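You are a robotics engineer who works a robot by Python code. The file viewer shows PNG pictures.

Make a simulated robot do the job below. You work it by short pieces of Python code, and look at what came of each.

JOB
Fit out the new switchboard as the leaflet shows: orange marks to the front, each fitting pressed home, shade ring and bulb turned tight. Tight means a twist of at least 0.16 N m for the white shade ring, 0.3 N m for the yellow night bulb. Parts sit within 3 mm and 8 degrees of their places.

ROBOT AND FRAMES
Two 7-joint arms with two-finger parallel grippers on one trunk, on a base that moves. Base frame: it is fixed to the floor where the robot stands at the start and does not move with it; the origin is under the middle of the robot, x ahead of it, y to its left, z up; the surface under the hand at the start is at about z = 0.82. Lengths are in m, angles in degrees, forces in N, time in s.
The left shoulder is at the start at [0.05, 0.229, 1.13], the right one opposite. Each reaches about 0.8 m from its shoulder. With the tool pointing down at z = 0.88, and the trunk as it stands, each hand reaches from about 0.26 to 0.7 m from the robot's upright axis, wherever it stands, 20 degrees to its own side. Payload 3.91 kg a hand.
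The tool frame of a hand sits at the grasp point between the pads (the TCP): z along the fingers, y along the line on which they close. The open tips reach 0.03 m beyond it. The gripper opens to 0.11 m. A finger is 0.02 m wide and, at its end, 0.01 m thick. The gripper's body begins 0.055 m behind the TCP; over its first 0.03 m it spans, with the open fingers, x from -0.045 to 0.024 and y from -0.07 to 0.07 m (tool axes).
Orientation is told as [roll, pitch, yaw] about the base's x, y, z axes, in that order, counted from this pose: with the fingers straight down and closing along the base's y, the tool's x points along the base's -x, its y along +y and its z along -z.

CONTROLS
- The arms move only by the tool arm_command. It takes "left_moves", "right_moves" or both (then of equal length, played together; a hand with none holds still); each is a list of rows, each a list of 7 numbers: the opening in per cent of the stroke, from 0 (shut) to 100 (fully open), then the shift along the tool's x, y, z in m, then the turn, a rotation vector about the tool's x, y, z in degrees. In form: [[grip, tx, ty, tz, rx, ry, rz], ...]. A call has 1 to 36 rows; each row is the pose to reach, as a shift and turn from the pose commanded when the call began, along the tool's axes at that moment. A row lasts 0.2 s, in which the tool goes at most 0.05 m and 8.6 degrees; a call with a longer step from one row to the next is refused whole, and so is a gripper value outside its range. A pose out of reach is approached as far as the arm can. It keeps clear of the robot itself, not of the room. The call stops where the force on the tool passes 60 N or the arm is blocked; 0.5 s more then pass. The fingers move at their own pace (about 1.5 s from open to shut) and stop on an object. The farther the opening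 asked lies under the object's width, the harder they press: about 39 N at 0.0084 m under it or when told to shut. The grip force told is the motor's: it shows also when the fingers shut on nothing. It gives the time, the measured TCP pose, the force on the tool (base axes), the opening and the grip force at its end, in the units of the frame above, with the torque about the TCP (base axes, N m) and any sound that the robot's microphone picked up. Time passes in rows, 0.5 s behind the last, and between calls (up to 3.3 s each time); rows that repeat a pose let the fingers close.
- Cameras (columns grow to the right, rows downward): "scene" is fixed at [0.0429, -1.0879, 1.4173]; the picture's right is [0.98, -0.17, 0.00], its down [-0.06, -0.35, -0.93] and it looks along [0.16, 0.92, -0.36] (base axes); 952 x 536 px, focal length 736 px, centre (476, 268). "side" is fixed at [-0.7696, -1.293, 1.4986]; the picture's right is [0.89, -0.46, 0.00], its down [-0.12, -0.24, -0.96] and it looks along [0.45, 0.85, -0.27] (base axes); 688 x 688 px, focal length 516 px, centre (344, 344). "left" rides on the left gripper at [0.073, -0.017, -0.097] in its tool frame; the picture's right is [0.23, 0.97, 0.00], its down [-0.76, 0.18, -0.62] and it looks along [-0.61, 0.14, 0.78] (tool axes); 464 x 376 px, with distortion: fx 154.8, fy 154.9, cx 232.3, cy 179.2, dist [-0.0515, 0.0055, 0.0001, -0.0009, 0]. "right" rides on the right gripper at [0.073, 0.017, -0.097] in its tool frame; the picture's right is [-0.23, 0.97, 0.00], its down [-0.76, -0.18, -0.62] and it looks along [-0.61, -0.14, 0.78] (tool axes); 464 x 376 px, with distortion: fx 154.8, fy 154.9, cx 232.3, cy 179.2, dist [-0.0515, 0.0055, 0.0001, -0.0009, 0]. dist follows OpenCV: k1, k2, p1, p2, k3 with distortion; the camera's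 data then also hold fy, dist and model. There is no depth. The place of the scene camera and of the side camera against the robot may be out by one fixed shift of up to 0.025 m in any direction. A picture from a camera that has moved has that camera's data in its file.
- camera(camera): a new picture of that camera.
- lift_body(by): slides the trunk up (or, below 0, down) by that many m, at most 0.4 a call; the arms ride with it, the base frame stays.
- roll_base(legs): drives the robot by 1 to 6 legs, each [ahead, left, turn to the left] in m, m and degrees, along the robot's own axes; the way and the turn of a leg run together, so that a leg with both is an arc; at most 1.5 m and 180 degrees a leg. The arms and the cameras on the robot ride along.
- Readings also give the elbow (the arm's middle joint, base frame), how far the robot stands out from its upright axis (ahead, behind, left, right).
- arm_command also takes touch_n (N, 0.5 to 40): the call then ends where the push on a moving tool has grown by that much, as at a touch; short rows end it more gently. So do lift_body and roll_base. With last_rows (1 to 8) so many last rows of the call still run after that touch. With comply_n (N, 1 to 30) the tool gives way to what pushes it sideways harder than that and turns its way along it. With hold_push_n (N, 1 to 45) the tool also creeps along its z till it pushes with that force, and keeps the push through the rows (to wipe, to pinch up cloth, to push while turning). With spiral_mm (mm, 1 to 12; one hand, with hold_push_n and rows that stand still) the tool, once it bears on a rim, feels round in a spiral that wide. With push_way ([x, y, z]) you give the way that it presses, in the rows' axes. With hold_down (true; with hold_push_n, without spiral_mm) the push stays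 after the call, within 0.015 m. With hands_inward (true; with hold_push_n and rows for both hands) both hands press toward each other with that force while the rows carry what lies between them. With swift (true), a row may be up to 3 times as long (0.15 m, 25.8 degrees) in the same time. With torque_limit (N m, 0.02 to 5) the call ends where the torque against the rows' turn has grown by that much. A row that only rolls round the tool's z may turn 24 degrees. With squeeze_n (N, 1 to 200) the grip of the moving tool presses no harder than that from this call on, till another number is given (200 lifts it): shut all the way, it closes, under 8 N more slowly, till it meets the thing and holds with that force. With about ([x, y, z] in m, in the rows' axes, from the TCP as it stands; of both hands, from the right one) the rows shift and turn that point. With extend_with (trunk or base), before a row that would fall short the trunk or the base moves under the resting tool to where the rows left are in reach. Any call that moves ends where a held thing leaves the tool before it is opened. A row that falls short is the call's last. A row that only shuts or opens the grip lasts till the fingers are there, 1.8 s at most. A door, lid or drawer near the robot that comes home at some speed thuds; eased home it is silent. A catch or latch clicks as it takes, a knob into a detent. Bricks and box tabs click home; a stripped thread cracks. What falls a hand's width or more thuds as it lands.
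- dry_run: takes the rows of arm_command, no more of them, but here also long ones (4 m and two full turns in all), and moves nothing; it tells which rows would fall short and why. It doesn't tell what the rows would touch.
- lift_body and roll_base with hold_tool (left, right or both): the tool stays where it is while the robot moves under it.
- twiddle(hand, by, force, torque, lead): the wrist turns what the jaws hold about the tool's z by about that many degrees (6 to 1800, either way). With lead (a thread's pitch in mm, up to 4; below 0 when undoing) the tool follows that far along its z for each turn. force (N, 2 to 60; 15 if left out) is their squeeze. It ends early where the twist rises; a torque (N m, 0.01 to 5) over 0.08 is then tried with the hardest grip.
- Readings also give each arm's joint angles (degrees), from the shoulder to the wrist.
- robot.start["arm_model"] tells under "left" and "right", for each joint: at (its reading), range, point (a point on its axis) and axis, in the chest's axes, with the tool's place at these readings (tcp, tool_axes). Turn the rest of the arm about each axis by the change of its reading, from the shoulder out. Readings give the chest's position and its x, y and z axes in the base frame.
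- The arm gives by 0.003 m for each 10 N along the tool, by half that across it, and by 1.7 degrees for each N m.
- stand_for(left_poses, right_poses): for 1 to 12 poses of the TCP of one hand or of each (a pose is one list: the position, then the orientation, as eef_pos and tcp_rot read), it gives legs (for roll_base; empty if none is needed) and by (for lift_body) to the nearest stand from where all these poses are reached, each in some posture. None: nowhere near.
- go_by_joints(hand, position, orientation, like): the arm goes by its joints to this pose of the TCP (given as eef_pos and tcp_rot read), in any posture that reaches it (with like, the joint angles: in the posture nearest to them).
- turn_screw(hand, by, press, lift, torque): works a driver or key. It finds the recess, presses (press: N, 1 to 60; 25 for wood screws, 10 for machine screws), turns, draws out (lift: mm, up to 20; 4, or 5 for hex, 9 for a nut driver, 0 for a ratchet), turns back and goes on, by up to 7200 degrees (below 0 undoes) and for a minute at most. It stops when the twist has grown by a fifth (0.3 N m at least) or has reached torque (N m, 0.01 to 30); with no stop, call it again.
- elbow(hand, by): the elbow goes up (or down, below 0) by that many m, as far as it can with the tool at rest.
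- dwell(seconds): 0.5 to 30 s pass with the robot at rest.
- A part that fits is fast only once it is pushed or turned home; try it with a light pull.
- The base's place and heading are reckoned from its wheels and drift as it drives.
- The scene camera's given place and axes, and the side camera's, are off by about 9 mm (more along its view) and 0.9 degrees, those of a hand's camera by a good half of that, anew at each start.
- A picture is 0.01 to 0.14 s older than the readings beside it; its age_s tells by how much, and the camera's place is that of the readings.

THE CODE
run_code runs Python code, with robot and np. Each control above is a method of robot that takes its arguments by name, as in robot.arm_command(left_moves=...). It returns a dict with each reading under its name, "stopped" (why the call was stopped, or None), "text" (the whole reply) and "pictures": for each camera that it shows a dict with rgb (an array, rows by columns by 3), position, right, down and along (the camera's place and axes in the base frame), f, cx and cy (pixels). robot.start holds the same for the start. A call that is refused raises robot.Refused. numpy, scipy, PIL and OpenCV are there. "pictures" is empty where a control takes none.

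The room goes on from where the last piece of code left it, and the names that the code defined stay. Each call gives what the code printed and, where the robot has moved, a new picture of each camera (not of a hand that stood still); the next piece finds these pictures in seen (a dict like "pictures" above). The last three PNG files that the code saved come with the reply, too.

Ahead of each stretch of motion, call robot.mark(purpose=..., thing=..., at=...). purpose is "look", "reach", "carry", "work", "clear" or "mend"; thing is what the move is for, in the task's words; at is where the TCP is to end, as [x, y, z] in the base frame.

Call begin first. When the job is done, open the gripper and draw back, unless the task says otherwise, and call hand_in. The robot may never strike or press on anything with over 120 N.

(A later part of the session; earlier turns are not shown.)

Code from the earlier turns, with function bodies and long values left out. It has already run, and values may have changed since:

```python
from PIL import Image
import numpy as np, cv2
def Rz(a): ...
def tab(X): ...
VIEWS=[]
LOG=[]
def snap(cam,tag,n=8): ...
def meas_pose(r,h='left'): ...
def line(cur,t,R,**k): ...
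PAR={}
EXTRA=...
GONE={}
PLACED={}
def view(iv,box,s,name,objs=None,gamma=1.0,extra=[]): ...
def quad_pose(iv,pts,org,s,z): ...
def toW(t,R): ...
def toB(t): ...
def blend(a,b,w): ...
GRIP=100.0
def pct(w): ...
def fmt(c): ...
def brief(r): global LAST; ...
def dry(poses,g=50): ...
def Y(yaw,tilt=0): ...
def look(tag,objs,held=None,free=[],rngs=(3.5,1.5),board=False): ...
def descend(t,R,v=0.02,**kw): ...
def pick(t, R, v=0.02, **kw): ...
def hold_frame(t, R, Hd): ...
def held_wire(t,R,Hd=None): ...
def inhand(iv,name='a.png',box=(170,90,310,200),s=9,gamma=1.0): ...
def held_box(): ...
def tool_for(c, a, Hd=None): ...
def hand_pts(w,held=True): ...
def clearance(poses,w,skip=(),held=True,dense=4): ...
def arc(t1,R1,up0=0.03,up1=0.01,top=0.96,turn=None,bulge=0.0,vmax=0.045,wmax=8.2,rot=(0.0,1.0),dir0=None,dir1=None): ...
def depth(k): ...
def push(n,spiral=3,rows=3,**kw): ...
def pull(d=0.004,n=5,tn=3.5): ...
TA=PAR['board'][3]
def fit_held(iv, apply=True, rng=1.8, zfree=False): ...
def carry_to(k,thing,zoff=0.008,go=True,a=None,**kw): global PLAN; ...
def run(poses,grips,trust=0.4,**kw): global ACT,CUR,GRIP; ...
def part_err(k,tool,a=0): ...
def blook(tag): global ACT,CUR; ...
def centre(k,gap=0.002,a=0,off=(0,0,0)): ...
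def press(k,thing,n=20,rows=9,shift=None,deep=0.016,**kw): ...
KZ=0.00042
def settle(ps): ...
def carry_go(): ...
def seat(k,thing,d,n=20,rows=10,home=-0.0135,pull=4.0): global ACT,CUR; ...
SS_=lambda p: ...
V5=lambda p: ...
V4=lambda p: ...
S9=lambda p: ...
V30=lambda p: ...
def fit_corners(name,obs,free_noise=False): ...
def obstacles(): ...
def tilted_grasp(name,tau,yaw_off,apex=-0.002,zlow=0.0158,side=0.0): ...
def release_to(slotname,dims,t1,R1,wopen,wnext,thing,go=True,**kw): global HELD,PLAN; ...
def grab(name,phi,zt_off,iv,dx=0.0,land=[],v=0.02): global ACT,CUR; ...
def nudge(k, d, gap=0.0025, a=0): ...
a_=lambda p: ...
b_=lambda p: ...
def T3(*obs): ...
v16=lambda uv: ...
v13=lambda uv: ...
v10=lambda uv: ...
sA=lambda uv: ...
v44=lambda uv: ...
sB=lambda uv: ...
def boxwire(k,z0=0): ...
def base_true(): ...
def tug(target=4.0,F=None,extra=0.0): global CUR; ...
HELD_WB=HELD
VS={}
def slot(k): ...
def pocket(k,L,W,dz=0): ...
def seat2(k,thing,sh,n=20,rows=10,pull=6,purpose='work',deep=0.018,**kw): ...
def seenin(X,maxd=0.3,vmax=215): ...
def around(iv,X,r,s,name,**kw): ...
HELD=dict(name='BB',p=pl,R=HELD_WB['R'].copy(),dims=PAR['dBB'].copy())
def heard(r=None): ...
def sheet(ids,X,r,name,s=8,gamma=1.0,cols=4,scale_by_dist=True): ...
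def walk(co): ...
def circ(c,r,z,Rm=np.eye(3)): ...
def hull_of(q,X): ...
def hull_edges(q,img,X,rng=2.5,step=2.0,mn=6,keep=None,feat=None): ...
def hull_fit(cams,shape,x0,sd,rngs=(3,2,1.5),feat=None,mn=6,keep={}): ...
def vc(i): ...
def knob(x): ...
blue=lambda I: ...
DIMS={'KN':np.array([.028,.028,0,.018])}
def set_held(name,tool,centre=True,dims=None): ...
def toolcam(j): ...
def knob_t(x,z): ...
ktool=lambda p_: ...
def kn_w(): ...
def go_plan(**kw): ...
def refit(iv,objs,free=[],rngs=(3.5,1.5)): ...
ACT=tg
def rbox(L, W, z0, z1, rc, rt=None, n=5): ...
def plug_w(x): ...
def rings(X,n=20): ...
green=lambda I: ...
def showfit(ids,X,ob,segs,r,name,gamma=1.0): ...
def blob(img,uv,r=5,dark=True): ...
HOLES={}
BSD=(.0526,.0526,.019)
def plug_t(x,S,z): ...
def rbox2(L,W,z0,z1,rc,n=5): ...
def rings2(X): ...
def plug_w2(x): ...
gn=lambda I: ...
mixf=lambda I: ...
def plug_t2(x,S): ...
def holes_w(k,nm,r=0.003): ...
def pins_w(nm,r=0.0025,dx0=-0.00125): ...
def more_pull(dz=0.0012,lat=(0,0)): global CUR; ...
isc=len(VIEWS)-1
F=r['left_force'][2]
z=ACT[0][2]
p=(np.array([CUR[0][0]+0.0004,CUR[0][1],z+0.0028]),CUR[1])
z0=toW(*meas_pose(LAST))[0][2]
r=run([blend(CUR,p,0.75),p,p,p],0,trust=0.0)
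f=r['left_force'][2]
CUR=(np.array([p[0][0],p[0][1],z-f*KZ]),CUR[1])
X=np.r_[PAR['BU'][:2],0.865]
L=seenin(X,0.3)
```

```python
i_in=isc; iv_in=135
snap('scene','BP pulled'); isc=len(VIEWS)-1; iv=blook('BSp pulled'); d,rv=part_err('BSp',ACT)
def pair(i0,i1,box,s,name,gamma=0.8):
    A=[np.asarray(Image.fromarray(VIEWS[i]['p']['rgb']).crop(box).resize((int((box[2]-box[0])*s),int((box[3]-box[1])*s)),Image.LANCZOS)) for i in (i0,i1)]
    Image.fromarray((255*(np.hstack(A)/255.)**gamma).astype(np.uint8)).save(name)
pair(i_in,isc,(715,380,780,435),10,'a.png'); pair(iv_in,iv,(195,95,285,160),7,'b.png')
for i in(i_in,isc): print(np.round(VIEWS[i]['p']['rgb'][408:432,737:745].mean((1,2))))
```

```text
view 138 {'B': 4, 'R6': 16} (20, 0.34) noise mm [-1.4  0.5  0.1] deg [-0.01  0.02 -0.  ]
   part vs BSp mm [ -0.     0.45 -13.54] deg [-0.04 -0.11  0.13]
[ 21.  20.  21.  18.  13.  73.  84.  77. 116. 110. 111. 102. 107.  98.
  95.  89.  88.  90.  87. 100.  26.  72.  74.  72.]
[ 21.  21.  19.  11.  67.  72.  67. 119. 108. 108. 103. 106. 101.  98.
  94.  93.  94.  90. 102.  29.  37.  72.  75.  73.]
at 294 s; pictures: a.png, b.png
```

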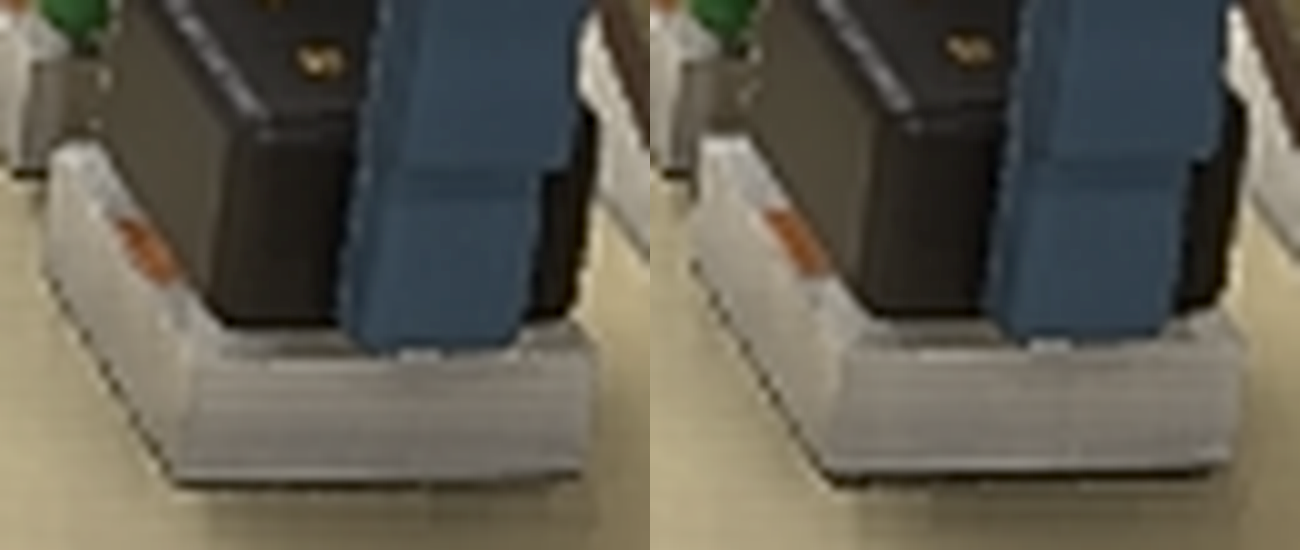

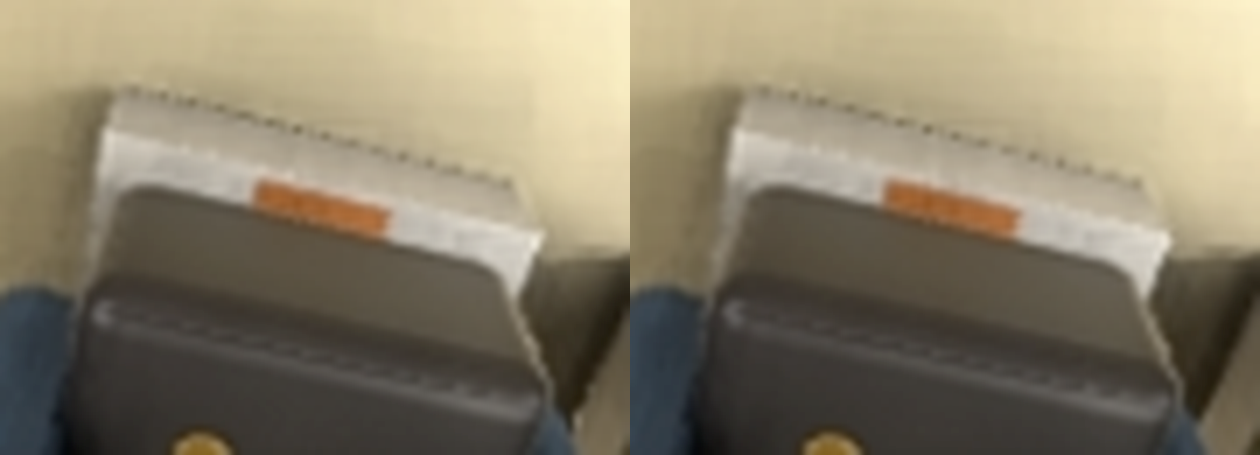

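```python
print(type(LOG),len(LOG),type(LOG[-1]))
for e in LOG:
    rr=e if isinstance(e,dict) else [x_ for x_ in e if isinstance(x_,dict)][0]
    F=rr.get('left_force'); hd=[l for l in rr.get('text','').split('\n') if 'heard' in l]
    if F is not None and (abs(F[2])>1.5 or hd): print(rr['t'],np.round(tab(toW(np.array(rr['left_eef_pos']),np.eye(3))[0]),3),F,rr.get('left_mean force'),rr['left_ft_torque'],hd)
```

```text
<class 'list'> 131 <class 'dict'>
24.8 [ 0.473 -0.005  0.902] [-2.1, 0.5, -0.5] [-1.89, 1.28, 5.05] [-0.05, 0.0, 0.08] ['heard: snap']
40.1 [ 0.471 -0.052  0.9  ] [0.2, 2.6, 20.6] [-0.04, 1.52, 12.74] [0.28, 0.06, 0.01] ['heard: snap']
40.8 [ 0.471 -0.053  0.9  ] [0.5, 3.2, 16.5] [0.47, 3.21, 15.85] [0.18, 0.03, 0.07] []
42.0 [ 0.471 -0.052  0.9  ] [-2.7, -0.7, -4.5] None [-0.03, -0.05, 0.01] []
57.8 [ 0.474 -0.1    0.897] [-0.3, 1.2, 18.4] [-0.22, 0.96, 12.61] [0.3, -0.08, 0.05] ['heard: snap']
58.5 [ 0.474 -0.1    0.897] [-0.3, -3.0, -3.3] None [0.11, -0.19, 0.01] []
76.2 [ 0.473 -0.136  0.9  ] [-1.2, -0.4, 3.2] None [0.0, 0.09, 0.02] ['heard: snap']
76.8 [ 0.473 -0.136  0.9  ] [-1.2, -4.3, -3.9] None [-0.14, 0.06, 0.0] []
90.5 [ 0.476 -0.193  0.902] [-0.9, 5.6, 21.1] [-0.68, 4.01, 13.57] [0.24, 0.06, -0.02] ['heard: snap']
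91.2 [ 0.476 -0.193  0.902] [-2.8, 0.5, -1.9] None [-0.05, 0.0, 0.03] []
107.2 [ 0.474 -0.238  0.903] [1.1, 3.8, 21.3] [1.02, 2.64, 13.21] [0.31, 0.04, 0.0] ['heard: snap']
108.0 [ 0.474 -0.239  0.903] [0.6, 2.8, -2.3] None [0.0, -0.03, -0.02] []
121.7 [ 0.475 -0.285  0.898] [-0.8, 3.6, 18.1] [0.04, 2.39, 13.53] [0.25, 0.0, 0.04] ['heard: snap']
122.4 [ 0.475 -0.285  0.898] [0.6, 0.3, 4.4] None [0.09, 0.0, 0.04] []
123.1 [ 0.475 -0.285  0.899] [0.0, -0.8, -3.7] None [-0.01, -0.03, 0.01] []
137.1 [ 0.576 -0.004  0.902] [0.4, 4.1, 18.5] [0.17, 3.16, 12.98] [0.14, 0.12, 0.02] ['heard: snap']
137.8 [ 0.576 -0.004  0.902] [0.5, 3.3, -2.8] None [-0.09, -0.04, 0.0] []
151.2 [ 0.576 -0.051  0.9  ] [-0.7, 4.6, 19.1] [-0.25, 3.38, 13.17] [0.13, 0.13, -0.01] ['heard: snap']
151.9 [ 0.577 -0.051  0.9  ] [-1.0, -3.1, -2.8] None [-0.06, 0.01, 0.06] []
163.4 [ 0.575 -0.003  0.923] [-2.7, 5.1, 20.5] [-1.88, 3.6, 14.66] [0.13, 0.09, 0.0] ['heard: snap, pop']
164.1 [ 0.577 -0.005  0.924] [-1.7, 0.3, -1.8] None [0.05, 0.13, 0.04] []
165.4 [ 0.576 -0.003  0.941] [0.9, -0.5, -1.9] None [-0.02, 0.01, -0.03] []
167.8 [ 0.576 -0.004  0.922] [-1.0, 3.4, 18.3] [-0.81, 2.51, 12.05] [0.15, 0.15, -0.03] []
168.8 [ 0.576 -0.003  0.922] [-0.5, 3.6, 28.5] [-0.75, 2.86, 26.92] [0.17, 0.21, 0.05] []
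176.5 [ 0.574 -0.004  0.901] [-0.9, 3.9, 18.7] [-0.3, 2.36, 12.38] [0.12, 0.1, 0.02] ['heard: snap']
177.2 [ 0.574 -0.004  0.901] [-1.0, -0.6, -4.9] None [-0.08, 0.02, 0.0] []
192.8 [ 0.578 -0.052  0.921] [1.4, 2.6, 19.1] [1.26, 2.58, 15.02] [0.17, 0.02, 0.02] ['heard: snap']
193.7 [ 0.579 -0.052  0.924] [1.0, -0.5, -0.5] None [0.02, -0.03, 0.03] ['heard: pop']
200.7 [ 0.577 -0.052  0.9  ] [-0.6, 3.6, 20.0] [-0.28, 2.23, 12.33] [0.2, 0.14, 0.04] ['heard: snap']
201.4 [ 0.577 -0.052  0.9  ] [1.5, -1.0, -1.9] None [-0.07, 0.03, 0.0] []
202.1 [ 0.577 -0.052  0.9  ] [0.3, -1.9, -10.1] [0.36, -2.27, -9.24] [-0.06, -0.03, 0.06] []
214.7 [ 0.577 -0.108  0.903] [-2.4, 6.5, 18.8] [-2.03, 3.53, 12.92] [0.23, 0.07, 0.0] ['heard: snap']
215.4 [ 0.577 -0.108  0.903] [-0.4, 1.1, -4.2] None [-0.01, -0.04, -0.03] []
229.2 [ 0.577 -0.108  0.915] [-0.7, 0.1, 9.9] [-0.16, 1.11, 3.27] [0.03, 0.04, -0.04] ['heard: snap']
229.9 [ 0.577 -0.108  0.915] [-2.0, 0.2, 4.3] None [0.02, 0.05, 0.04] []
230.6 [ 0.577 -0.108  0.915] [-3.4, -1.4, -3.2] [-2.41, -1.52, -2.25] [-0.05, 0.05, 0.03] []
246.2 [ 0.577 -0.172  0.902] [-0.3, 4.2, 20.0] [-0.13, 3.06, 13.43] [0.31, 0.11, -0.04] ['heard: snap']
246.9 [ 0.577 -0.172  0.902] [1.9, -1.4, -1.8] None [0.03, -0.02, 0.05] []
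260.4 [ 0.58  -0.238  0.902] [0.3, 7.5, 18.4] [-0.02, 5.61, 13.3] [0.3, 0.08, 0.0] ['heard: snap']
261.6 [ 0.58  -0.238  0.902] [-0.2, 2.7, -1.8] None [0.04, -0.01, 0.0] []
277.1 [ 0.578 -0.171  0.923] [-0.7, 1.5, 12.0] [0.12, 0.49, 6.86] [0.11, -0.01, -0.01] ['heard: snap']
278.5 [ 0.578 -0.171  0.923] [2.1, -1.2, -3.9] [1.68, -1.55, -3.35] [-0.05, -0.08, -0.02] []
293.0 [ 0.579 -0.24   0.922] [2.8, 1.4, 9.2] [2.3, 0.42, 6.6] [0.13, -0.05, -0.03] ['heard: snap']
294.1 [ 0.578 -0.24   0.924] [0.9, -0.1, -0.8] [1.95, -1.38, -1.2] [-0.04, -0.04, -0.01] ['heard: pop']
at 294 s; pictures: none, as the robot has not moved
```

```python
HELD_BP=HELD
c,a=slot('R5'); t=np.array([c[0],c[1],c[2]+0.0045+0.03]); R=Y(a); HELD=None
PLACED.pop('R5')
robot.mark(purpose='mend',thing='big socket',at=toB(t))
ps,fr=line(CUR,t,R,vmax=0.012); print(clearance(ps,0.060))
r=run([CUR]+ps+[ps[-1]]*2,[pct(0.060)]*(1+len(ps))+[0,0],trust=0.15,squeeze_n=200)
PLACED['R5']=(260.,*BSD)
iv=blook('BS regrip')
pl=ACT[1].T@(c+Rz(a)@[-0.0001,0.0003,-0.0131]-ACT[0]); print(pl); pl[1]=0
HELD=dict(name='BS',p=pl,R=HELD_WB['R'].copy(),dims=PAR['dBS'].copy())
if abs(LAST['left_gripper_width']-0.0514)<0.001:
    ps=[(CUR[0]+[-0.0004*(z>0.02),0.0,z],CUR[1]) for z in (0.005,0.015,0.030,0.042,0.044,0.034,0.024,0.0201,0.0201)]
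    r=run(ps,0,trust=0.1)
    iv=blook('BS over again'); d,rv=part_err('R5',ACT)
fit_held(iv,apply=False); inhand(iv,box=(150,70,330,210),s=7,gamma=0.9)
```

```text
{'R4': (2.0, 0), 'board': (4.5, 3), 'R3': (65.0, 3), 'F5': (71.1, 3), 'F7': (71.1, 3)}
t 296.5 F [-0.3, 1.2, -0.8] T [-0.01, 0.02, 0.01] w 0.0511 gf 39.0 q [59.2, 27.1, -65.9, 70.9, -118.5, 89.0, -88.4] elb z 1.1079 chest z 1.2455 left_mean force: [0.26, -0.15, -0.19]
   at [0.5383 -0.3195 0.9010] rpy [ 0.1  -0.1  -8.02] off mm [ 1.3 -0.5 -0.3] deg [ 0.09 -0.11  0.09]
view 139 {'B': 4, 'R6': 13} (17, 0.46) noise mm [-0.9  0.7  0.1] deg [-0.01  0.02  0.  ]
[ 5.88328164e-04 -8.14969329e-05  4.73919353e-02]
t 298.6 F [0.0, 1.0, -0.5] T [-0.01, -0.01, -0.02] w 0.0511 gf 38.7 q [60.9, 27.8, -65.8, 73.2, -117.2, 91.3, -87.0] elb z 1.115 chest z 1.2455
   at [0.5357 -0.3194 0.9221] rpy [ 0.12 -0.07 -8.03] off mm [-1.3 -0.6  0.8] deg [ 0.1  -0.07  0.07]
view 140 {'B': 4, 'R6': 14} (18, 0.53) noise mm [-0.8  0.6 -0. ] deg [-0.    0.02 -0.  ]
   part vs R5 mm [-2.6   0.02  7.81] deg [ 0.11 -0.03  0.09]
   near-low [-0.39 -0.33 -0.48 -0.3 ]   far-top [1.15] -> dx mm 0.4
at 299 s; pictures: scene, left, side, a.png
```

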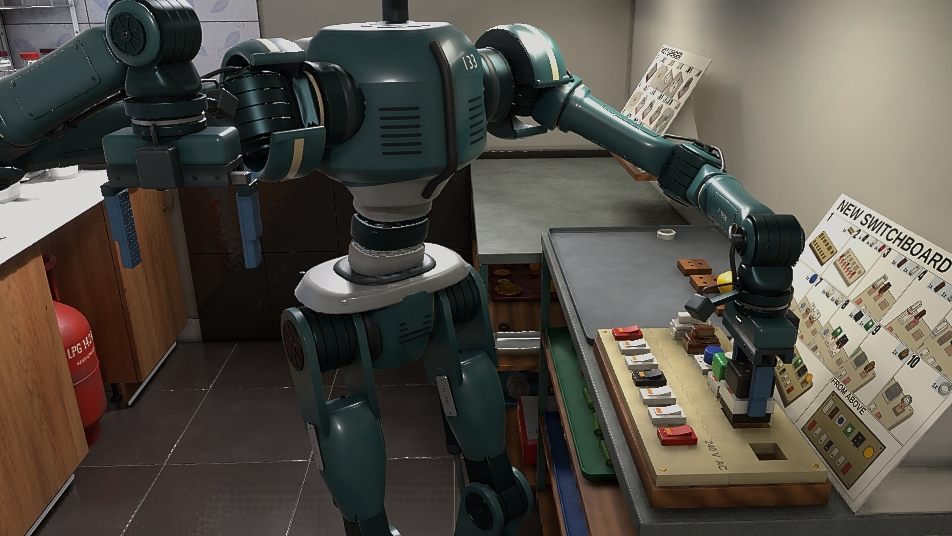

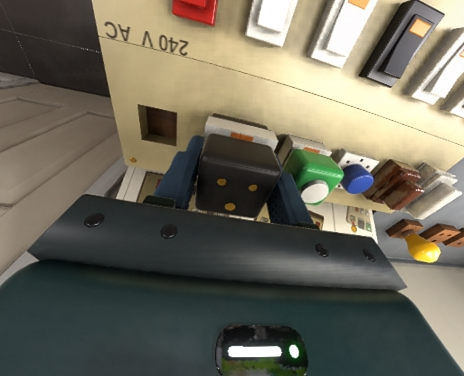

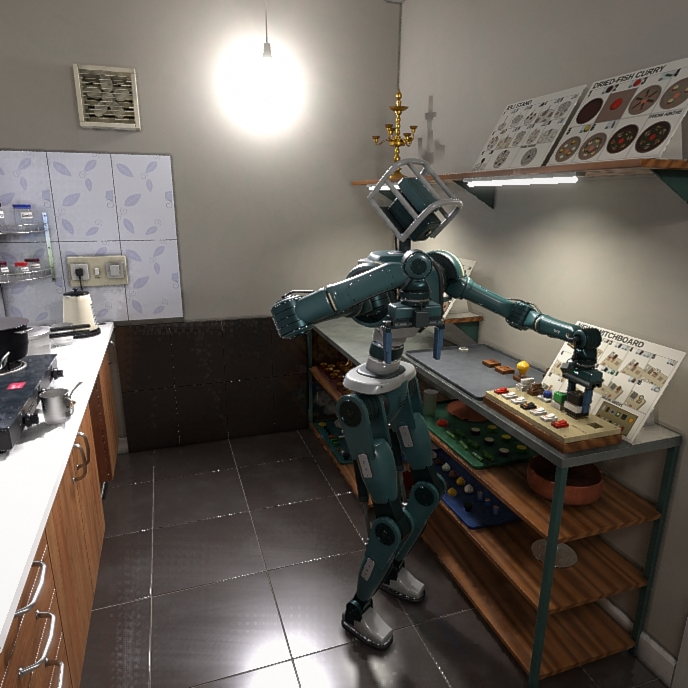

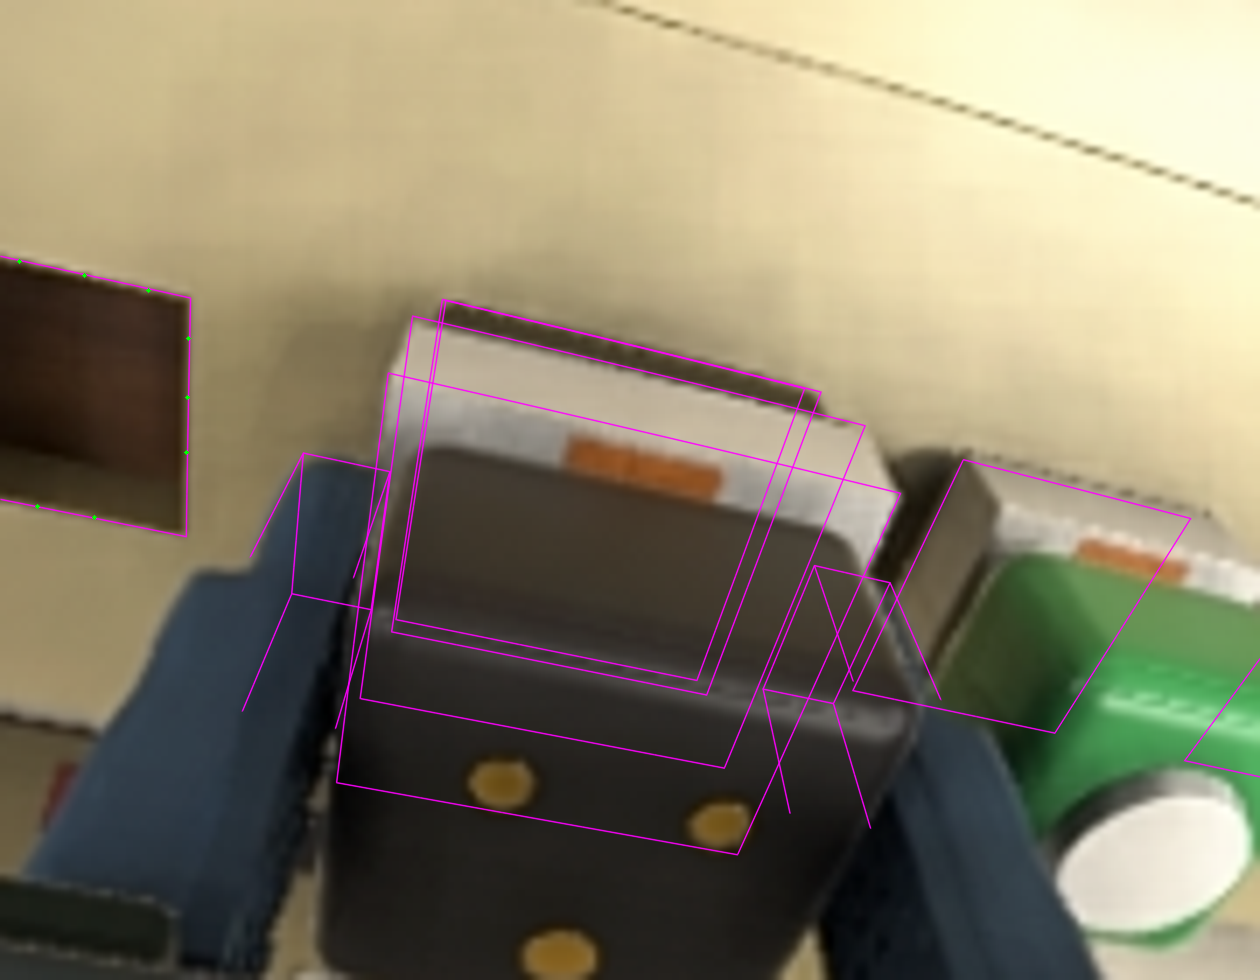

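```python
centre('R5',gap=0.004,off=(-0.0001,0.0004,0)); iv=blook('R5 centred 2'); d,rv=part_err('R5',ACT)
if np.hypot(d[0],d[1])<0.002 and d[2]>0.0015:
    r,iv,d,f=seat2('R5','big socket',(-d[0]-0.0001,-d[1]+0.0007),rows=10,pull=0,purpose='mend')
    if 'snap' in ''.join(heard()) and 'pop' not in ''.join(heard()):
        F=r['left_force'][2]; z=ACT[0][2]; CUR=(np.array([CUR[0][0],CUR[0][1],z-F*KZ]),CUR[1])
        p=(np.array([CUR[0][0],CUR[0][1],z+0.0042]),CUR[1]); z0=toW(*meas_pose(LAST))[0][2]
        r=run([blend(CUR,p,0.75),p,p,p],0,trust=0.0); f=r['left_force'][2]; print('pull',f,(ACT[0][2]-z0)*1000,heard())
        CUR=(np.array([p[0][0],p[0][1],z-f*KZ]),CUR[1])
```

```text
t 299.4 F [-0.5, 0.4, -1.0] T [0.0, -0.02, -0.01] w 0.0511 gf 38.9 q [60.6, 28.1, -65.9, 72.7, -117.3, 90.7, -87.7] elb z 1.1131 chest z 1.2455
   at [0.5405 -0.3178 0.9170] rpy [ 0.1  -0.08 -8.02] off mm [ 3.1  0.9 -1.3] deg [ 0.06 -0.07  0.06]
view 141 {'B': 4, 'R6': 15} (19, 0.33) noise mm [-1.2  0.6  0.4] deg [-0.01  0.02 -0.  ]
   part vs R5 mm [1.63 2.15 3.09] deg [ 0.09 -0.03  0.09]
at 299 s; pictures: scene, left, side
```

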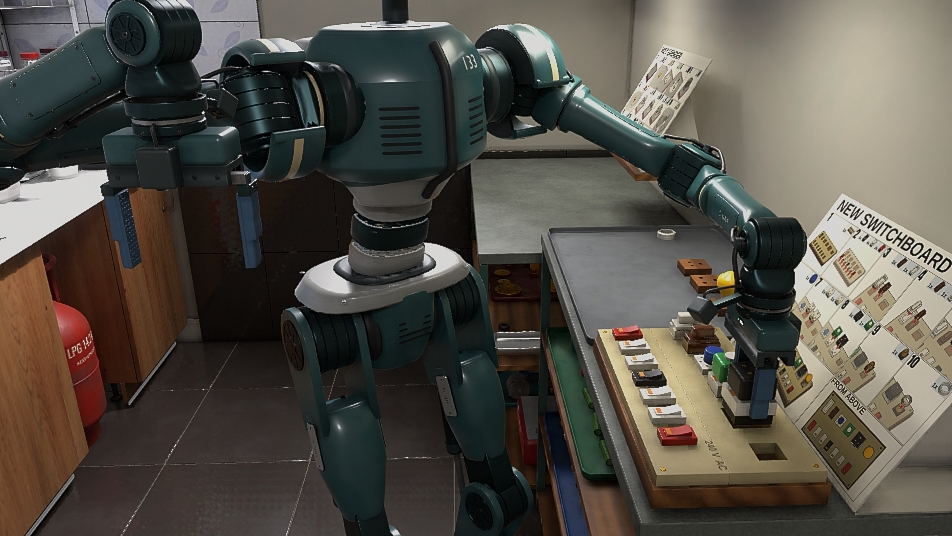

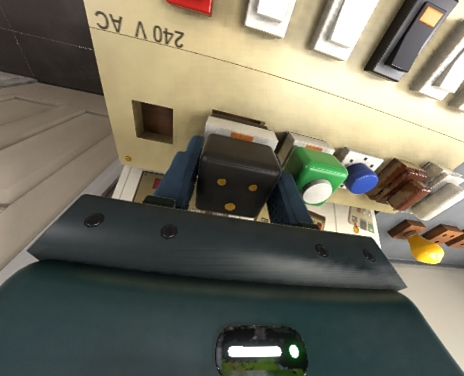

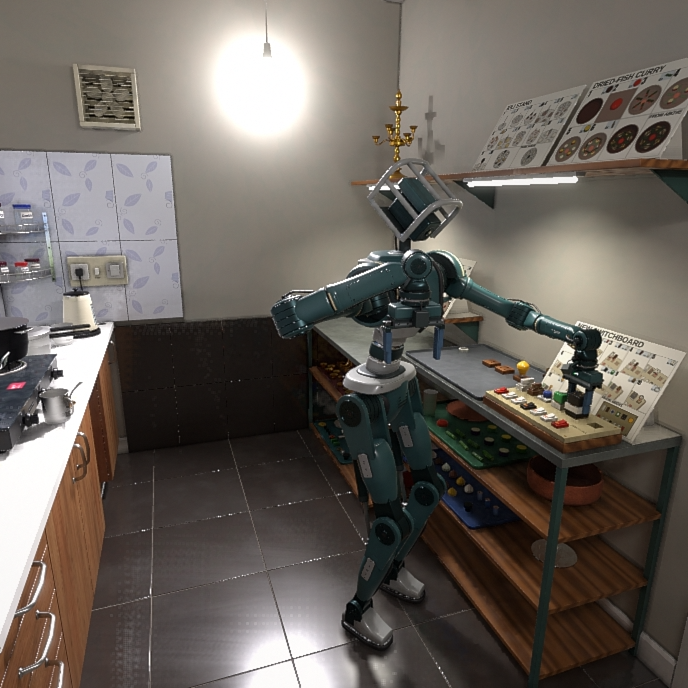

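```python
def pull_test(r,up=0.0042,lat=(0,0)):
    global CUR
    F=r['left_force'][2]; z=ACT[0][2]; CUR=(np.array([CUR[0][0],CUR[0][1],z-F*KZ]),CUR[1])
    p=(np.array([CUR[0][0]+lat[0],CUR[0][1]+lat[1],z+up]),CUR[1]); z0=toW(*meas_pose(LAST))[0][2]
    r=run([blend(CUR,p,0.75),p,p,p],GRIP,trust=0.0); f=r['left_force'][2]; print('   pull',f,'rose',round((ACT[0][2]-z0)*1000,2),heard())
    CUR=(np.array([p[0][0],p[0][1],ACT[0][2]-f*0.0003]),CUR[1]); return f
p=(CUR[0]+Rz(TA)@[-0.0018,-0.0015,0],CUR[1]); r=run([p,p],0,trust=0.0)
r,iv,d,f=seat2('R5','big socket',(0,0),rows=10,pull=0,purpose='mend')
if 'snap' in ''.join(heard()) and 'pop' not in ''.join(heard()): pull_test(r)
```

```text
t 300.2 F [-0.3, 0.6, -1.5] T [0.01, -0.03, -0.01] w 0.0511 gf 38.8 q [60.7, 27.7, -66.0, 72.3, -117.3, 90.6, -87.7] elb z 1.1144 chest z 1.2455
   at [0.5387 -0.3192 0.9171] rpy [ 0.12 -0.06 -8.02] off mm [ 1.3 -0.7 -0.3] deg [ 0.07 -0.04  0.06]
t 302.4 F [0.6, 5.8, 18.3] T [0.21, 0.09, 0.02] w 0.0511 gf 38.6 q [59.6, 26.9, -66.7, 70.0, -118.0, 88.4, -88.6] elb z 1.1087 chest z 1.2452 left_mean force: [0.27, 3.78, 10.84] heard: snap
   at [0.5386 -0.3185 0.9003] rpy [ 0.05 -0.07 -8.03] off mm [  1.2  -0.  -17. ] deg [-0.   -0.04  0.04]
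view 142 {'B': 4, 'R6': 13} (17, 0.4) noise mm [-1.1  0.  -0.1] deg [-0.01  0.02 -0.  ]
   part vs R5 mm [ -0.08   0.65 -13.99] deg [ 0.04 -0.03  0.08]
t 303.3 F [0.0, 2.0, -3.5] T [-0.09, 0.01, -0.03] w 0.0511 gf 38.7 q [59.6, 27.2, -66.9, 70.8, -117.9, 88.5, -88.2] elb z 1.1081 chest z 1.2445 left_mean force: [-0.1, 2.91, -3.27]
   at [0.5387 -0.3185 0.9003] rpy [ 0.07 -0.06 -8.02] off mm [ 1.2 -0.1 -4.2] deg [ 0.01 -0.02  0.04]
   pull -3.5 rose -0.01 []
at 303 s; pictures: scene, left, side
```

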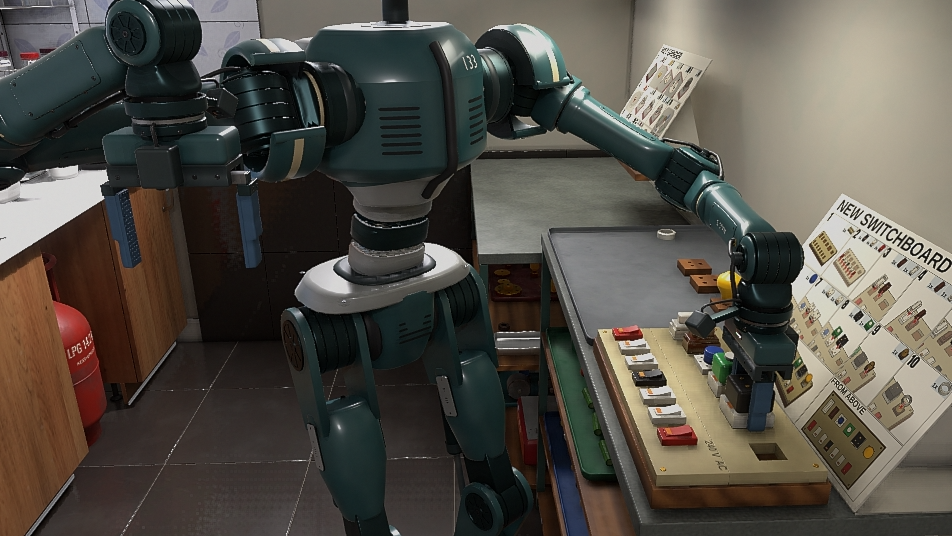

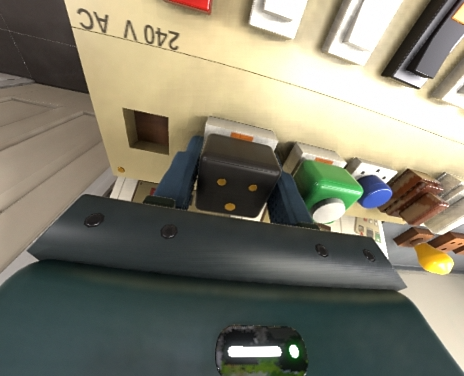

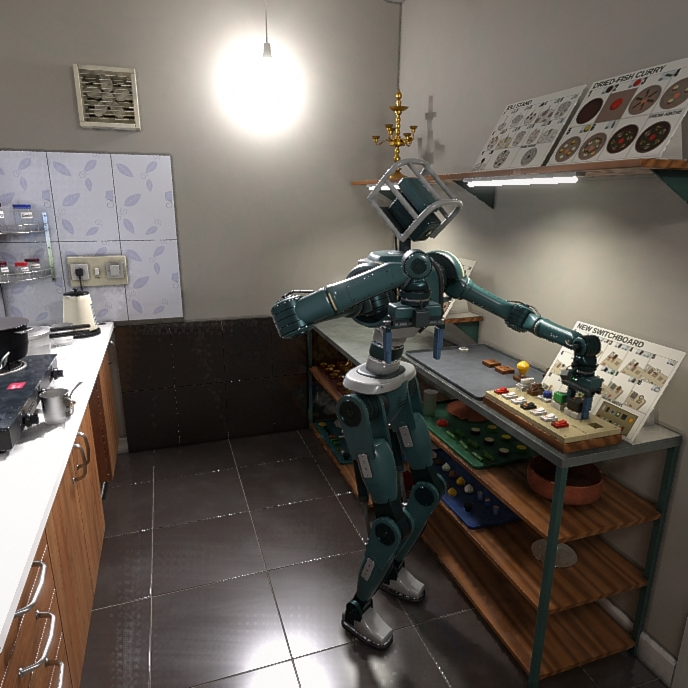

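```python
print(EXTRA); print(DIMS); print({k:np.round(v,4) for k,v in PAR.items()}); print(PLACED); print(GONE); print(slot('R6'), slot('R5')); print(fmt(CUR), len(VIEWS)); print(LAST['text'])
print(HOLES)
```

```text
, 'nl97.60': array([-0.    , -0.0006, -0.0009,  0.0005, -0.0003,  0.0011]), 'nl101.10': array([-0.0005, -0.0002,  0.0005, -0.0003,  0.0011,  0.    ]), 'ep3': array([-0.0008, -0.0077, -0.7297]), 'nl102.70': array([-0.    , -0.    , -0.0003,  0.001 ,  0.0004, -0.    ]), 'nl104.60': array([-0.0001,  0.0001, -0.0007, -0.0002,  0.0008, -0.0008]), 'nl107.20': array([-0.0006, -0.    ,  0.0004, -0.0006,  0.0005,  0.0001]), 'nl112.40': array([ 0.0008, -0.0007, -0.0002, -0.0002, -0.    ,  0.    ]), 'nl114.50': array([ 0.0006, -0.0005, -0.0005, -0.0002, -0.0001, -0.0001]), 'nl118.70': array([-0.0001, -0.0006, -0.0001, -0.0006,  0.0002,  0.0001]), 'nl119.50': array([-0.0006,  0.    , -0.0003, -0.0004,  0.0004,  0.0001]), 'nl121.70': array([ 0.0001, -0.0007,  0.0006, -0.0004,  0.0001,  0.0005]), 'nl128.50': array([-0.0005, -0.0002, -0.    ,  0.0001,  0.0003, -0.0005]), 'nl130.60': array([-0.0007, -0.0007,  0.0001, -0.0001,  0.    , -0.0003]), 'nl134.10': array([-0.0013,  0.    , -0.0001,  0.0001,  0.0002, -0.0003]), 'nl135.00': array([-0.0018, -0.0004, -0.0003, -0.0002,  0.0002, -0.0003]), 'nl137.10': array([-0.0009,  0.0004, -0.0006,  0.0003,  0.    , -0.0005]), 'nl142.00': array([-0.0007, -0.0006, -0.0001,  0.    ,  0.0001,  0.0004]), 'nl144.10': array([-0.0001, -0.0004, -0.    , -0.    , -0.    ,  0.0004]), 'nl148.20': array([-0.001 ,  0.0009,  0.0002, -0.0003,  0.0001,  0.0003]), 'nl149.00': array([-0.0011,  0.0002, -0.0003, -0.0004,  0.0002,  0.0002]), 'nl151.20': array([-0.0007,  0.0004, -0.0008, -0.0001,  0.0001,  0.0005]), 'nl155.70': array([-0.0004,  0.0007,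 -0.0008, -0.    ,  0.0003,  0.0004]), 'nl157.60': array([-0.0008,  0.0003, -0.0007, -0.0001,  0.0003,  0.0003]), 'nl160.50': array([-0.0014,  0.0008, -0.0003,  0.0001,  0.0003, -0.0005]), 'nl161.20': array([-0.0015, -0.0003, -0.0005, -0.0001,  0.0003, -0.    ]), 'nl163.40': array([-0.0005, -0.0002, -0.0008,  0.0003,  0.    , -0.0001]), 'nl164.10': array([-0.0013,  0.0009, -0.0005,  0.0003,  0.0002, -0.0004]), 'nl165.40': array([-0.0011, -0.0004,  0.0005, -0.0005,  0.0003, -0.0004]), 'nl167.80': array([-0.0011,  0.0008, -0.0005,  0.0008,  0.0002, -0.0005]), 'nl168.80': array([-0.001 ,  0.0009, -0.0005,  0.0006,  0.0002, -0.0005]), 'nl169.50': array([-0.0009, -0.0001, -0.0003,  0.    ,  0.0002, -0.0001]), 'nl172.20': array([-0.0011,  0.0006, -0.0002,  0.0006,  0.0002, -0.0008]), 'nl174.10': array([-0.0013,  0.0002, -0.0007,  0.    ,  0.0002, -0.0006]), 'nl176.50': array([-0.0004,  0.0001, -0.0006,  0.0006, -0.0001, -0.0005]), 'nl182.10': array([-0.,  0., -0.,  0.,  0., -0.]), 'nl183.80': array([0., 0., 0., 0., 0., 0.]), 'nl185.60': array([0., 0., 0., 0., 0., 0.]), 'nl189.70': array([-0.0014, -0.0002,  0.0001,  0.0007,  0.0002, -0.0004]), 'nl190.40': array([-0.0018,  0.0002, -0.0005,  0.0004,  0.0002, -0.0005]), 'nl192.80': array([-0.0017,  0.0006, -0.0006, -0.0004,  0.0001,  0.0003]), 'nl193.70': array([-0.001 ,  0.0006,  0.0002, -0.0002,  0.0001, -0.0002]), 'nl196.20': array([-0.0012,  0.0004, -0.0001,  0.0004,  0.0001, -0.0004]), 'nl198.30': array([-0.0008,  0.0006, -0.0001,  0.0002,  0.    , -0.0001]), 'nl200.70': array([-0.0018,  0.0006, -0.0009,  0.0005,  0.0001, -0.0006]), 'nl206.30': array([-0.0006,  0.0013, -0.0002,  0.0006, -0.0002, -0.0013]), 'nl208.40': array([ 0.    ,  0.0002, -0.0016,  0.0002, -0.0001, -0.0012]), 'nl211.70': array([-0.0005, -0.0005, -0.0004,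  0.0005,  0.    , -0.0002]), 'nl212.30': array([-0.0013, -0.0005, -0.0004,  0.0007,  0.    , -0.0008]), 'nl214.70': array([-0.0011,  0.0003, -0.0002,  0.0003,  0.    , -0.0003]), 'nl220.20': array([-0.    , -0.0005,  0.0003, -0.0002, -0.0001, -0.0001]), 'nl222.10': array([-0.,  0., -0.,  0.,  0., -0.]), 'nl226.80': array([-0.0018, -0.0002,  0.0002, -0.0003,  0.0004, -0.0003]), 'nl227.50': array([-0.0007, -0.0001,  0.0006,  0.0001,  0.0003, -0.0006]), 'nl228.20': array([-0.0017, -0.0001,  0.    , -0.0001,  0.0004, -0.0005]), 'nl229.20': array([-0.0016, -0.0002, -0.0001, -0.    ,  0.0004, -0.0004]), 'nl235.20': array([ 0.    , -0.0002, -0.0005, -0.0005,  0.0002, -0.0006]), 'nl237.20': array([0., 0., 0., 0., 0., 0.]), 'nl243.20': array([-0.0016,  0.0001, -0.0009,  0.0001,  0.0002, -0.0006]), 'nl244.10': array([-0.0002,  0.    , -0.001 , -0.0001, -0.0003, -0.0004]), 'nl246.20': array([-0.0006,  0.0006, -0.    ,  0.0006, -0.    , -0.0006]), 'nl251.20': array([-0.0003,  0.0001,  0.    ,  0.    ,  0.    ,  0.    ]), 'nl253.30': array([0., 0., 0., 0., 0., 0.]), 'nl257.40': array([-0.0014,  0.0012,  0.    , -0.    ,  0.0004, -0.0001]), 'nl258.30': array([-0.0011,  0.0002,  0.0006, -0.0004,  0.0004,  0.    ]), 'nl260.40': array([-0.0019,  0.0003, -0.0002, -0.0002,  0.0004, -0.0002]), 'nl266.50': array([0., 0., 0., 0., 0., 0.]), 'nl268.60': array([0., 0., 0., 0., 0., 0.]), 'nl270.00': array([0., 0., 0., 0., 0., 0.]), 'nl274.40': array([-0.002 ,  0.0007, -0.0008,  0.0001,  0.0005, -0.0008]), 'nl274.90': array([-0.0016,  0.0005, -0.0005,  0.    ,  0.0004, -0.0007]), 'nl277.10': array([-0.0012, -0.0005,  0.0001, -0.0009,  0.0002, -0.0003]), 'nl283.50': array([0., 0., 0., 0., 0., 0.]), 'nl285.50': array([0., 0., 0., 0., 0., 0.]), 'nl286.80': array([0., 0., 0., 0., 0., 0.]), 'nl290.70':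 array([-0.0007,  0.0011,  0.0002,  0.0001,  0.0003,  0.    ]), 'nl293.00': array([-0.0015,  0.0005,  0.    , -0.0001,  0.0005, -0.0001]), 'nl294.10': array([-0.0014,  0.0005,  0.0001, -0.0001,  0.0004, -0.0001]), 'nl296.50': array([-0.0009,  0.0007,  0.0001, -0.0002,  0.0004,  0.0001]), 'nl298.60': array([-0.0008,  0.0006, -0.    , -0.0001,  0.0003, -0.    ]), 'nl299.40': array([-0.0012,  0.0006,  0.0004, -0.0002,  0.0004, -0.    ]), 'nl302.40': array([-0.0011,  0.    , -0.0001, -0.0002,  0.0003, -0.0001])}
{'F1': (26.5, 0.044, 0.026, 0.015), 'F2': (42.0, 0.044, 0.026, 0.015), 'F3': (58.5, 0.044, 0.026, 0.015), 'F4': (76.8, 0.044, 0.026, 0.015), 'F5': (91.2, 0.044, 0.026, 0.015), 'F6': (108.0, 0.044, 0.026, 0.015), 'F7': (123.1, 0.044, 0.026, 0.015), 'R1': (177.2, 0.0647, 0.0328, 0.036), 'R2': (202.1, 0.0502, 0.0284, 0.036), 'R3': (230.6, 0.044, 0.044, 0.03), 'R4': (278.5, 0.044, 0.0405, 0.053), 'R5': (260.0, 0.0526, 0.0526, 0.019)}
{'RB': 16.0, 'W1': 32.89, 'W4': 50.09, 'BK': 67.28999999999999, 'W2': 83.49, 'W3': 97.58999999999999, 'RA': 114.49, 'WB': 130.59, 'BB': 144.09, 'WC': 157.59, 'BC': 183.79000000000002, 'RG': 208.39000000000001, 'KN': 222.09, 'SS': 237.19, 'BS': 253.29000000000002, 'GP': 268.59000000000003, 'BP': 285.49}
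(array([ 0.52651284, -0.39208003,  0.86684222]), np.float64(-8.112360498174489)) (array([ 0.5369312 , -0.31898987,  0.86684222]), np.float64(-8.112360498174489))
[0.5375 -0.3184 0.9013] rpy [ 0.06 -0.04 -8.06] 143
t: 303.3
left_eef_pos: [0.5428, -0.311, 0.8997]
left_tcp_rot: [0.1, -0.1, -7.3]
left_force: [0.0, 2.0, -3.5]
left_mean force: [-0.1, 2.91, -3.27]
left_ft_torque: [-0.09, 0.01, -0.03]
left_gripper_width: 0.0511
left_grip_force: 38.7
left_joint angles: [59.6, 27.2, -66.9, 70.8, -117.9, 88.5, -88.2]
left_elbow: [0.5731, -0.0079, 1.1081]
right_eef_pos: [-0.0998, -0.3569, 1.174]
right_tcp_rot: [0.1, 0.1, -100.4]
right_force: [0.3, -0.6, 0.7]
right_mean force: [0.16, -0.34, 0.09]
right_ft_torque: [0.03, 0.01, 0.03]
right_gripper_width: 0.1102
right_grip_force: 0.1
right_joint angles: [112.9, 96.9, -84.9, 128.1, -74.0, 113.2, -105.8]
right_elbow: [-0.337, -0.2211, 1.2426]
left joints allow a turn about the tool's z of: [80.0, -280.0]
trunk travel left (down, up): [-0.464, 0.039]
robot x, y, heading: [0.1153, 0.076, -61.0]
stands out: [0.604, 0.295, 0.428, 0.6]
chest position: [0.1163, 0.0727, 1.2445]
chest axes: [[0.4898, -0.8718, -0.0001], [0.8718, 0.4898, -0.0002], [0.0003, 0.0, 1.0]]
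stops so far: 1
{'SS': array([[-0.00759848, -0.0094725 ,  0.03279491],
       [-0.00764936,  0.00926774,  0.03279487],
       [ 0.01234321, -0.00025243,  0.03280829]]), 'BS': array([[-1.13800742e-02, -1.25943915e-02,  3.27961459e-02],
       [-1.12143557e-02,  1.26858121e-02,  3.27962020e-02],
       [ 1.52031712e-02,  1.23279331e-06,  3.28051533e-02]])}
at 303 s; pictures: none, as the robot has not moved
```

```python
print(PAR['LH'],PAR['RI'],PAR['BU'],PAR['zt'])
XL=np.array([0.795,0.02,0.855]); s=seenin(XL,0.35,300); print(s)
ids=[a[0] for a in sorted(s,key=lambda a:a[3])[:12]]
sheet(ids,XL,0.055,'a.png',gamma=0.7)
XB=np.array([0.716,0.077,0.87]); s=seenin(XB,0.35,300); print(s)
ids=[a[0] for a in sorted(s,key=lambda a:a[3])[:12]]
sheet(ids,XB,0.06,'b.png',gamma=0.9)
XR=np.array([0.7787,0.491,0.83]); s=seenin(XR,0.35,300); print(s)
ids=[a[0] for a in sorted(s,key=lambda a:a[3])[:12]]
sheet(ids,XR,0.035,'c.png',gamma=1.2)
```

```text
[  0.795   0.02  -15.   ] [0.7787 0.491  0.    ] [ 0.716      0.077     -8.1123605] [0.82505294]
[(63, 'R1 hover', [274.0, 245.0], 0.349), (64, 'R1 centred', [275.0, 248.0], 0.349), (65, 'R1 in', [276.0, 256.0], 0.341), (66, 'BB hover', [66.0, 130.0], 0.226), (67, 'BB gripped', [30.0, 145.0], 0.201), (83, 'WB regrip', [277.0, 256.0], 0.342), (84, 'WB over again', [275.0, 246.0], 0.349), (85, 'R1 in', [277.0, 256.0], 0.342), (97, 'RG hover', [164.0, 246.0], 0.329), (98, 'RG gripped', [161.0, 263.0], 0.318), (120, 'GP hover', [29.0, 154.0], 0.315), (123, 'GP up', [34.0, 151.0], 0.319), (130, 'BP hover', [103.0, 167.0], 0.258), (131, 'BP gripped', [71.0, 194.0], 0.232), (132, 'BP up', [106.0, 162.0], 0.265)]
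[(55, 'RA hover', [356.0, 116.0], 0.164), (56, 'RA gripped', [386.0, 131.0], 0.137), (63, 'R1 hover', [321.0, 231.0], 0.305), (64, 'R1 centred', [323.0, 235.0], 0.305), (65, 'R1 in', [327.0, 244.0], 0.297), (66, 'BB hover', [147.0, 193.0], 0.207), (67, 'BB gripped', [132.0, 219.0], 0.184), (68, 'R2 hover', [344.0, 236.0], 0.34), (69, 'R2 centred', [346.0, 237.0], 0.339), (70, 'R2 in', [352.0, 247.0], 0.331), (71, 'WC hover', [281.0, 251.0], 0.292), (72, 'WC gripped', [287.0, 270.0], 0.282), (73, 'WBp hover', [318.0, 224.0], 0.317), (74, 'WBp centred', [319.0, 225.0], 0.314), (75, 'WBp in', [322.0, 233.0], 0.307), (76, 'WBp pulled', [322.0, 232.0], 0.308), (78, 'WBp lifted', [317.0, 223.0], 0.316), (80, 'WBp in 2', [322.0, 233.0], 0.307), (81, 'WBp in 3', [322.0, 233.0], 0.307), (82, 'WBp pull 2', [322.0, 232.0], 0.307), (83, 'WB regrip', [327.0, 244.0], 0.299), (84, 'WB over again', [322.0, 232.0], 0.305), (85, 'R1 in', [327.0, 244.0], 0.298), (90, 'BBp centred', [341.0, 228.0], 0.344), (91, 'BBp in', [346.0, 235.0], 0.339), (92, 'BBp pulled', [346.0, 234.0], 0.339), (94, 'BB regrip', [352.0, 248.0], 0.331), (95, 'BB over again', [346.0, 237.0], 0.339), (96, 'R2 in', [353.0, 248.0], 0.331), (97, 'RG hover', [178.0, 228.0], 0.236), (98, 'RG gripped', [174.0, 249.0], 0.223), (115, 'BS hover', [143.0, 231.0], 0.275), (116, 'BS gripped', [133.0, 252.0], 0.259), (120, 'GP hover', [11.0, 89.0], 0.24), (123, 'GP up', [18.0, 88.0], 0.246), (130, 'BP hover', [118.0, 110.0], 0.183), (131, 'BP gripped', [71.0, 131.0], 0.148), (132, 'BP up', [121.0, 106.0], 0.192)]
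[(16, 'RB hover', [202.0, 216.0], 0.273), (18, 'RB gripped', [198.0, 231.0], 0.256), (36, 'BK hover', [225.0, 250.0], 0.203), (38, 'BK gripped', [231.0, 264.0], 0.186), (44, 'W2 hover', [269.0, 235.0], 0.332), (45, 'W2 gripped', [272.0, 251.0], 0.316), (86, 'BC hover', [393.0, 146.0], 0.279), (87, 'BC gripped', [424.0, 166.0], 0.257), (88, 'BC regripped', [420.0, 165.0], 0.258), (103, 'KN hover', [189.0, 242.0], 0.324), (104, 'KN gripped', [185.0, 259.0], 0.313), (115, 'BS hover', [432.0, 162.0], 0.336), (120, 'GP hover', [381.0, 163.0], 0.302), (121, 'GP gripped', [406.0, 185.0], 0.276), (123, 'GP up', [377.0, 161.0], 0.306)]
at 303 s; pictures: a.png, b.png, c.png
```

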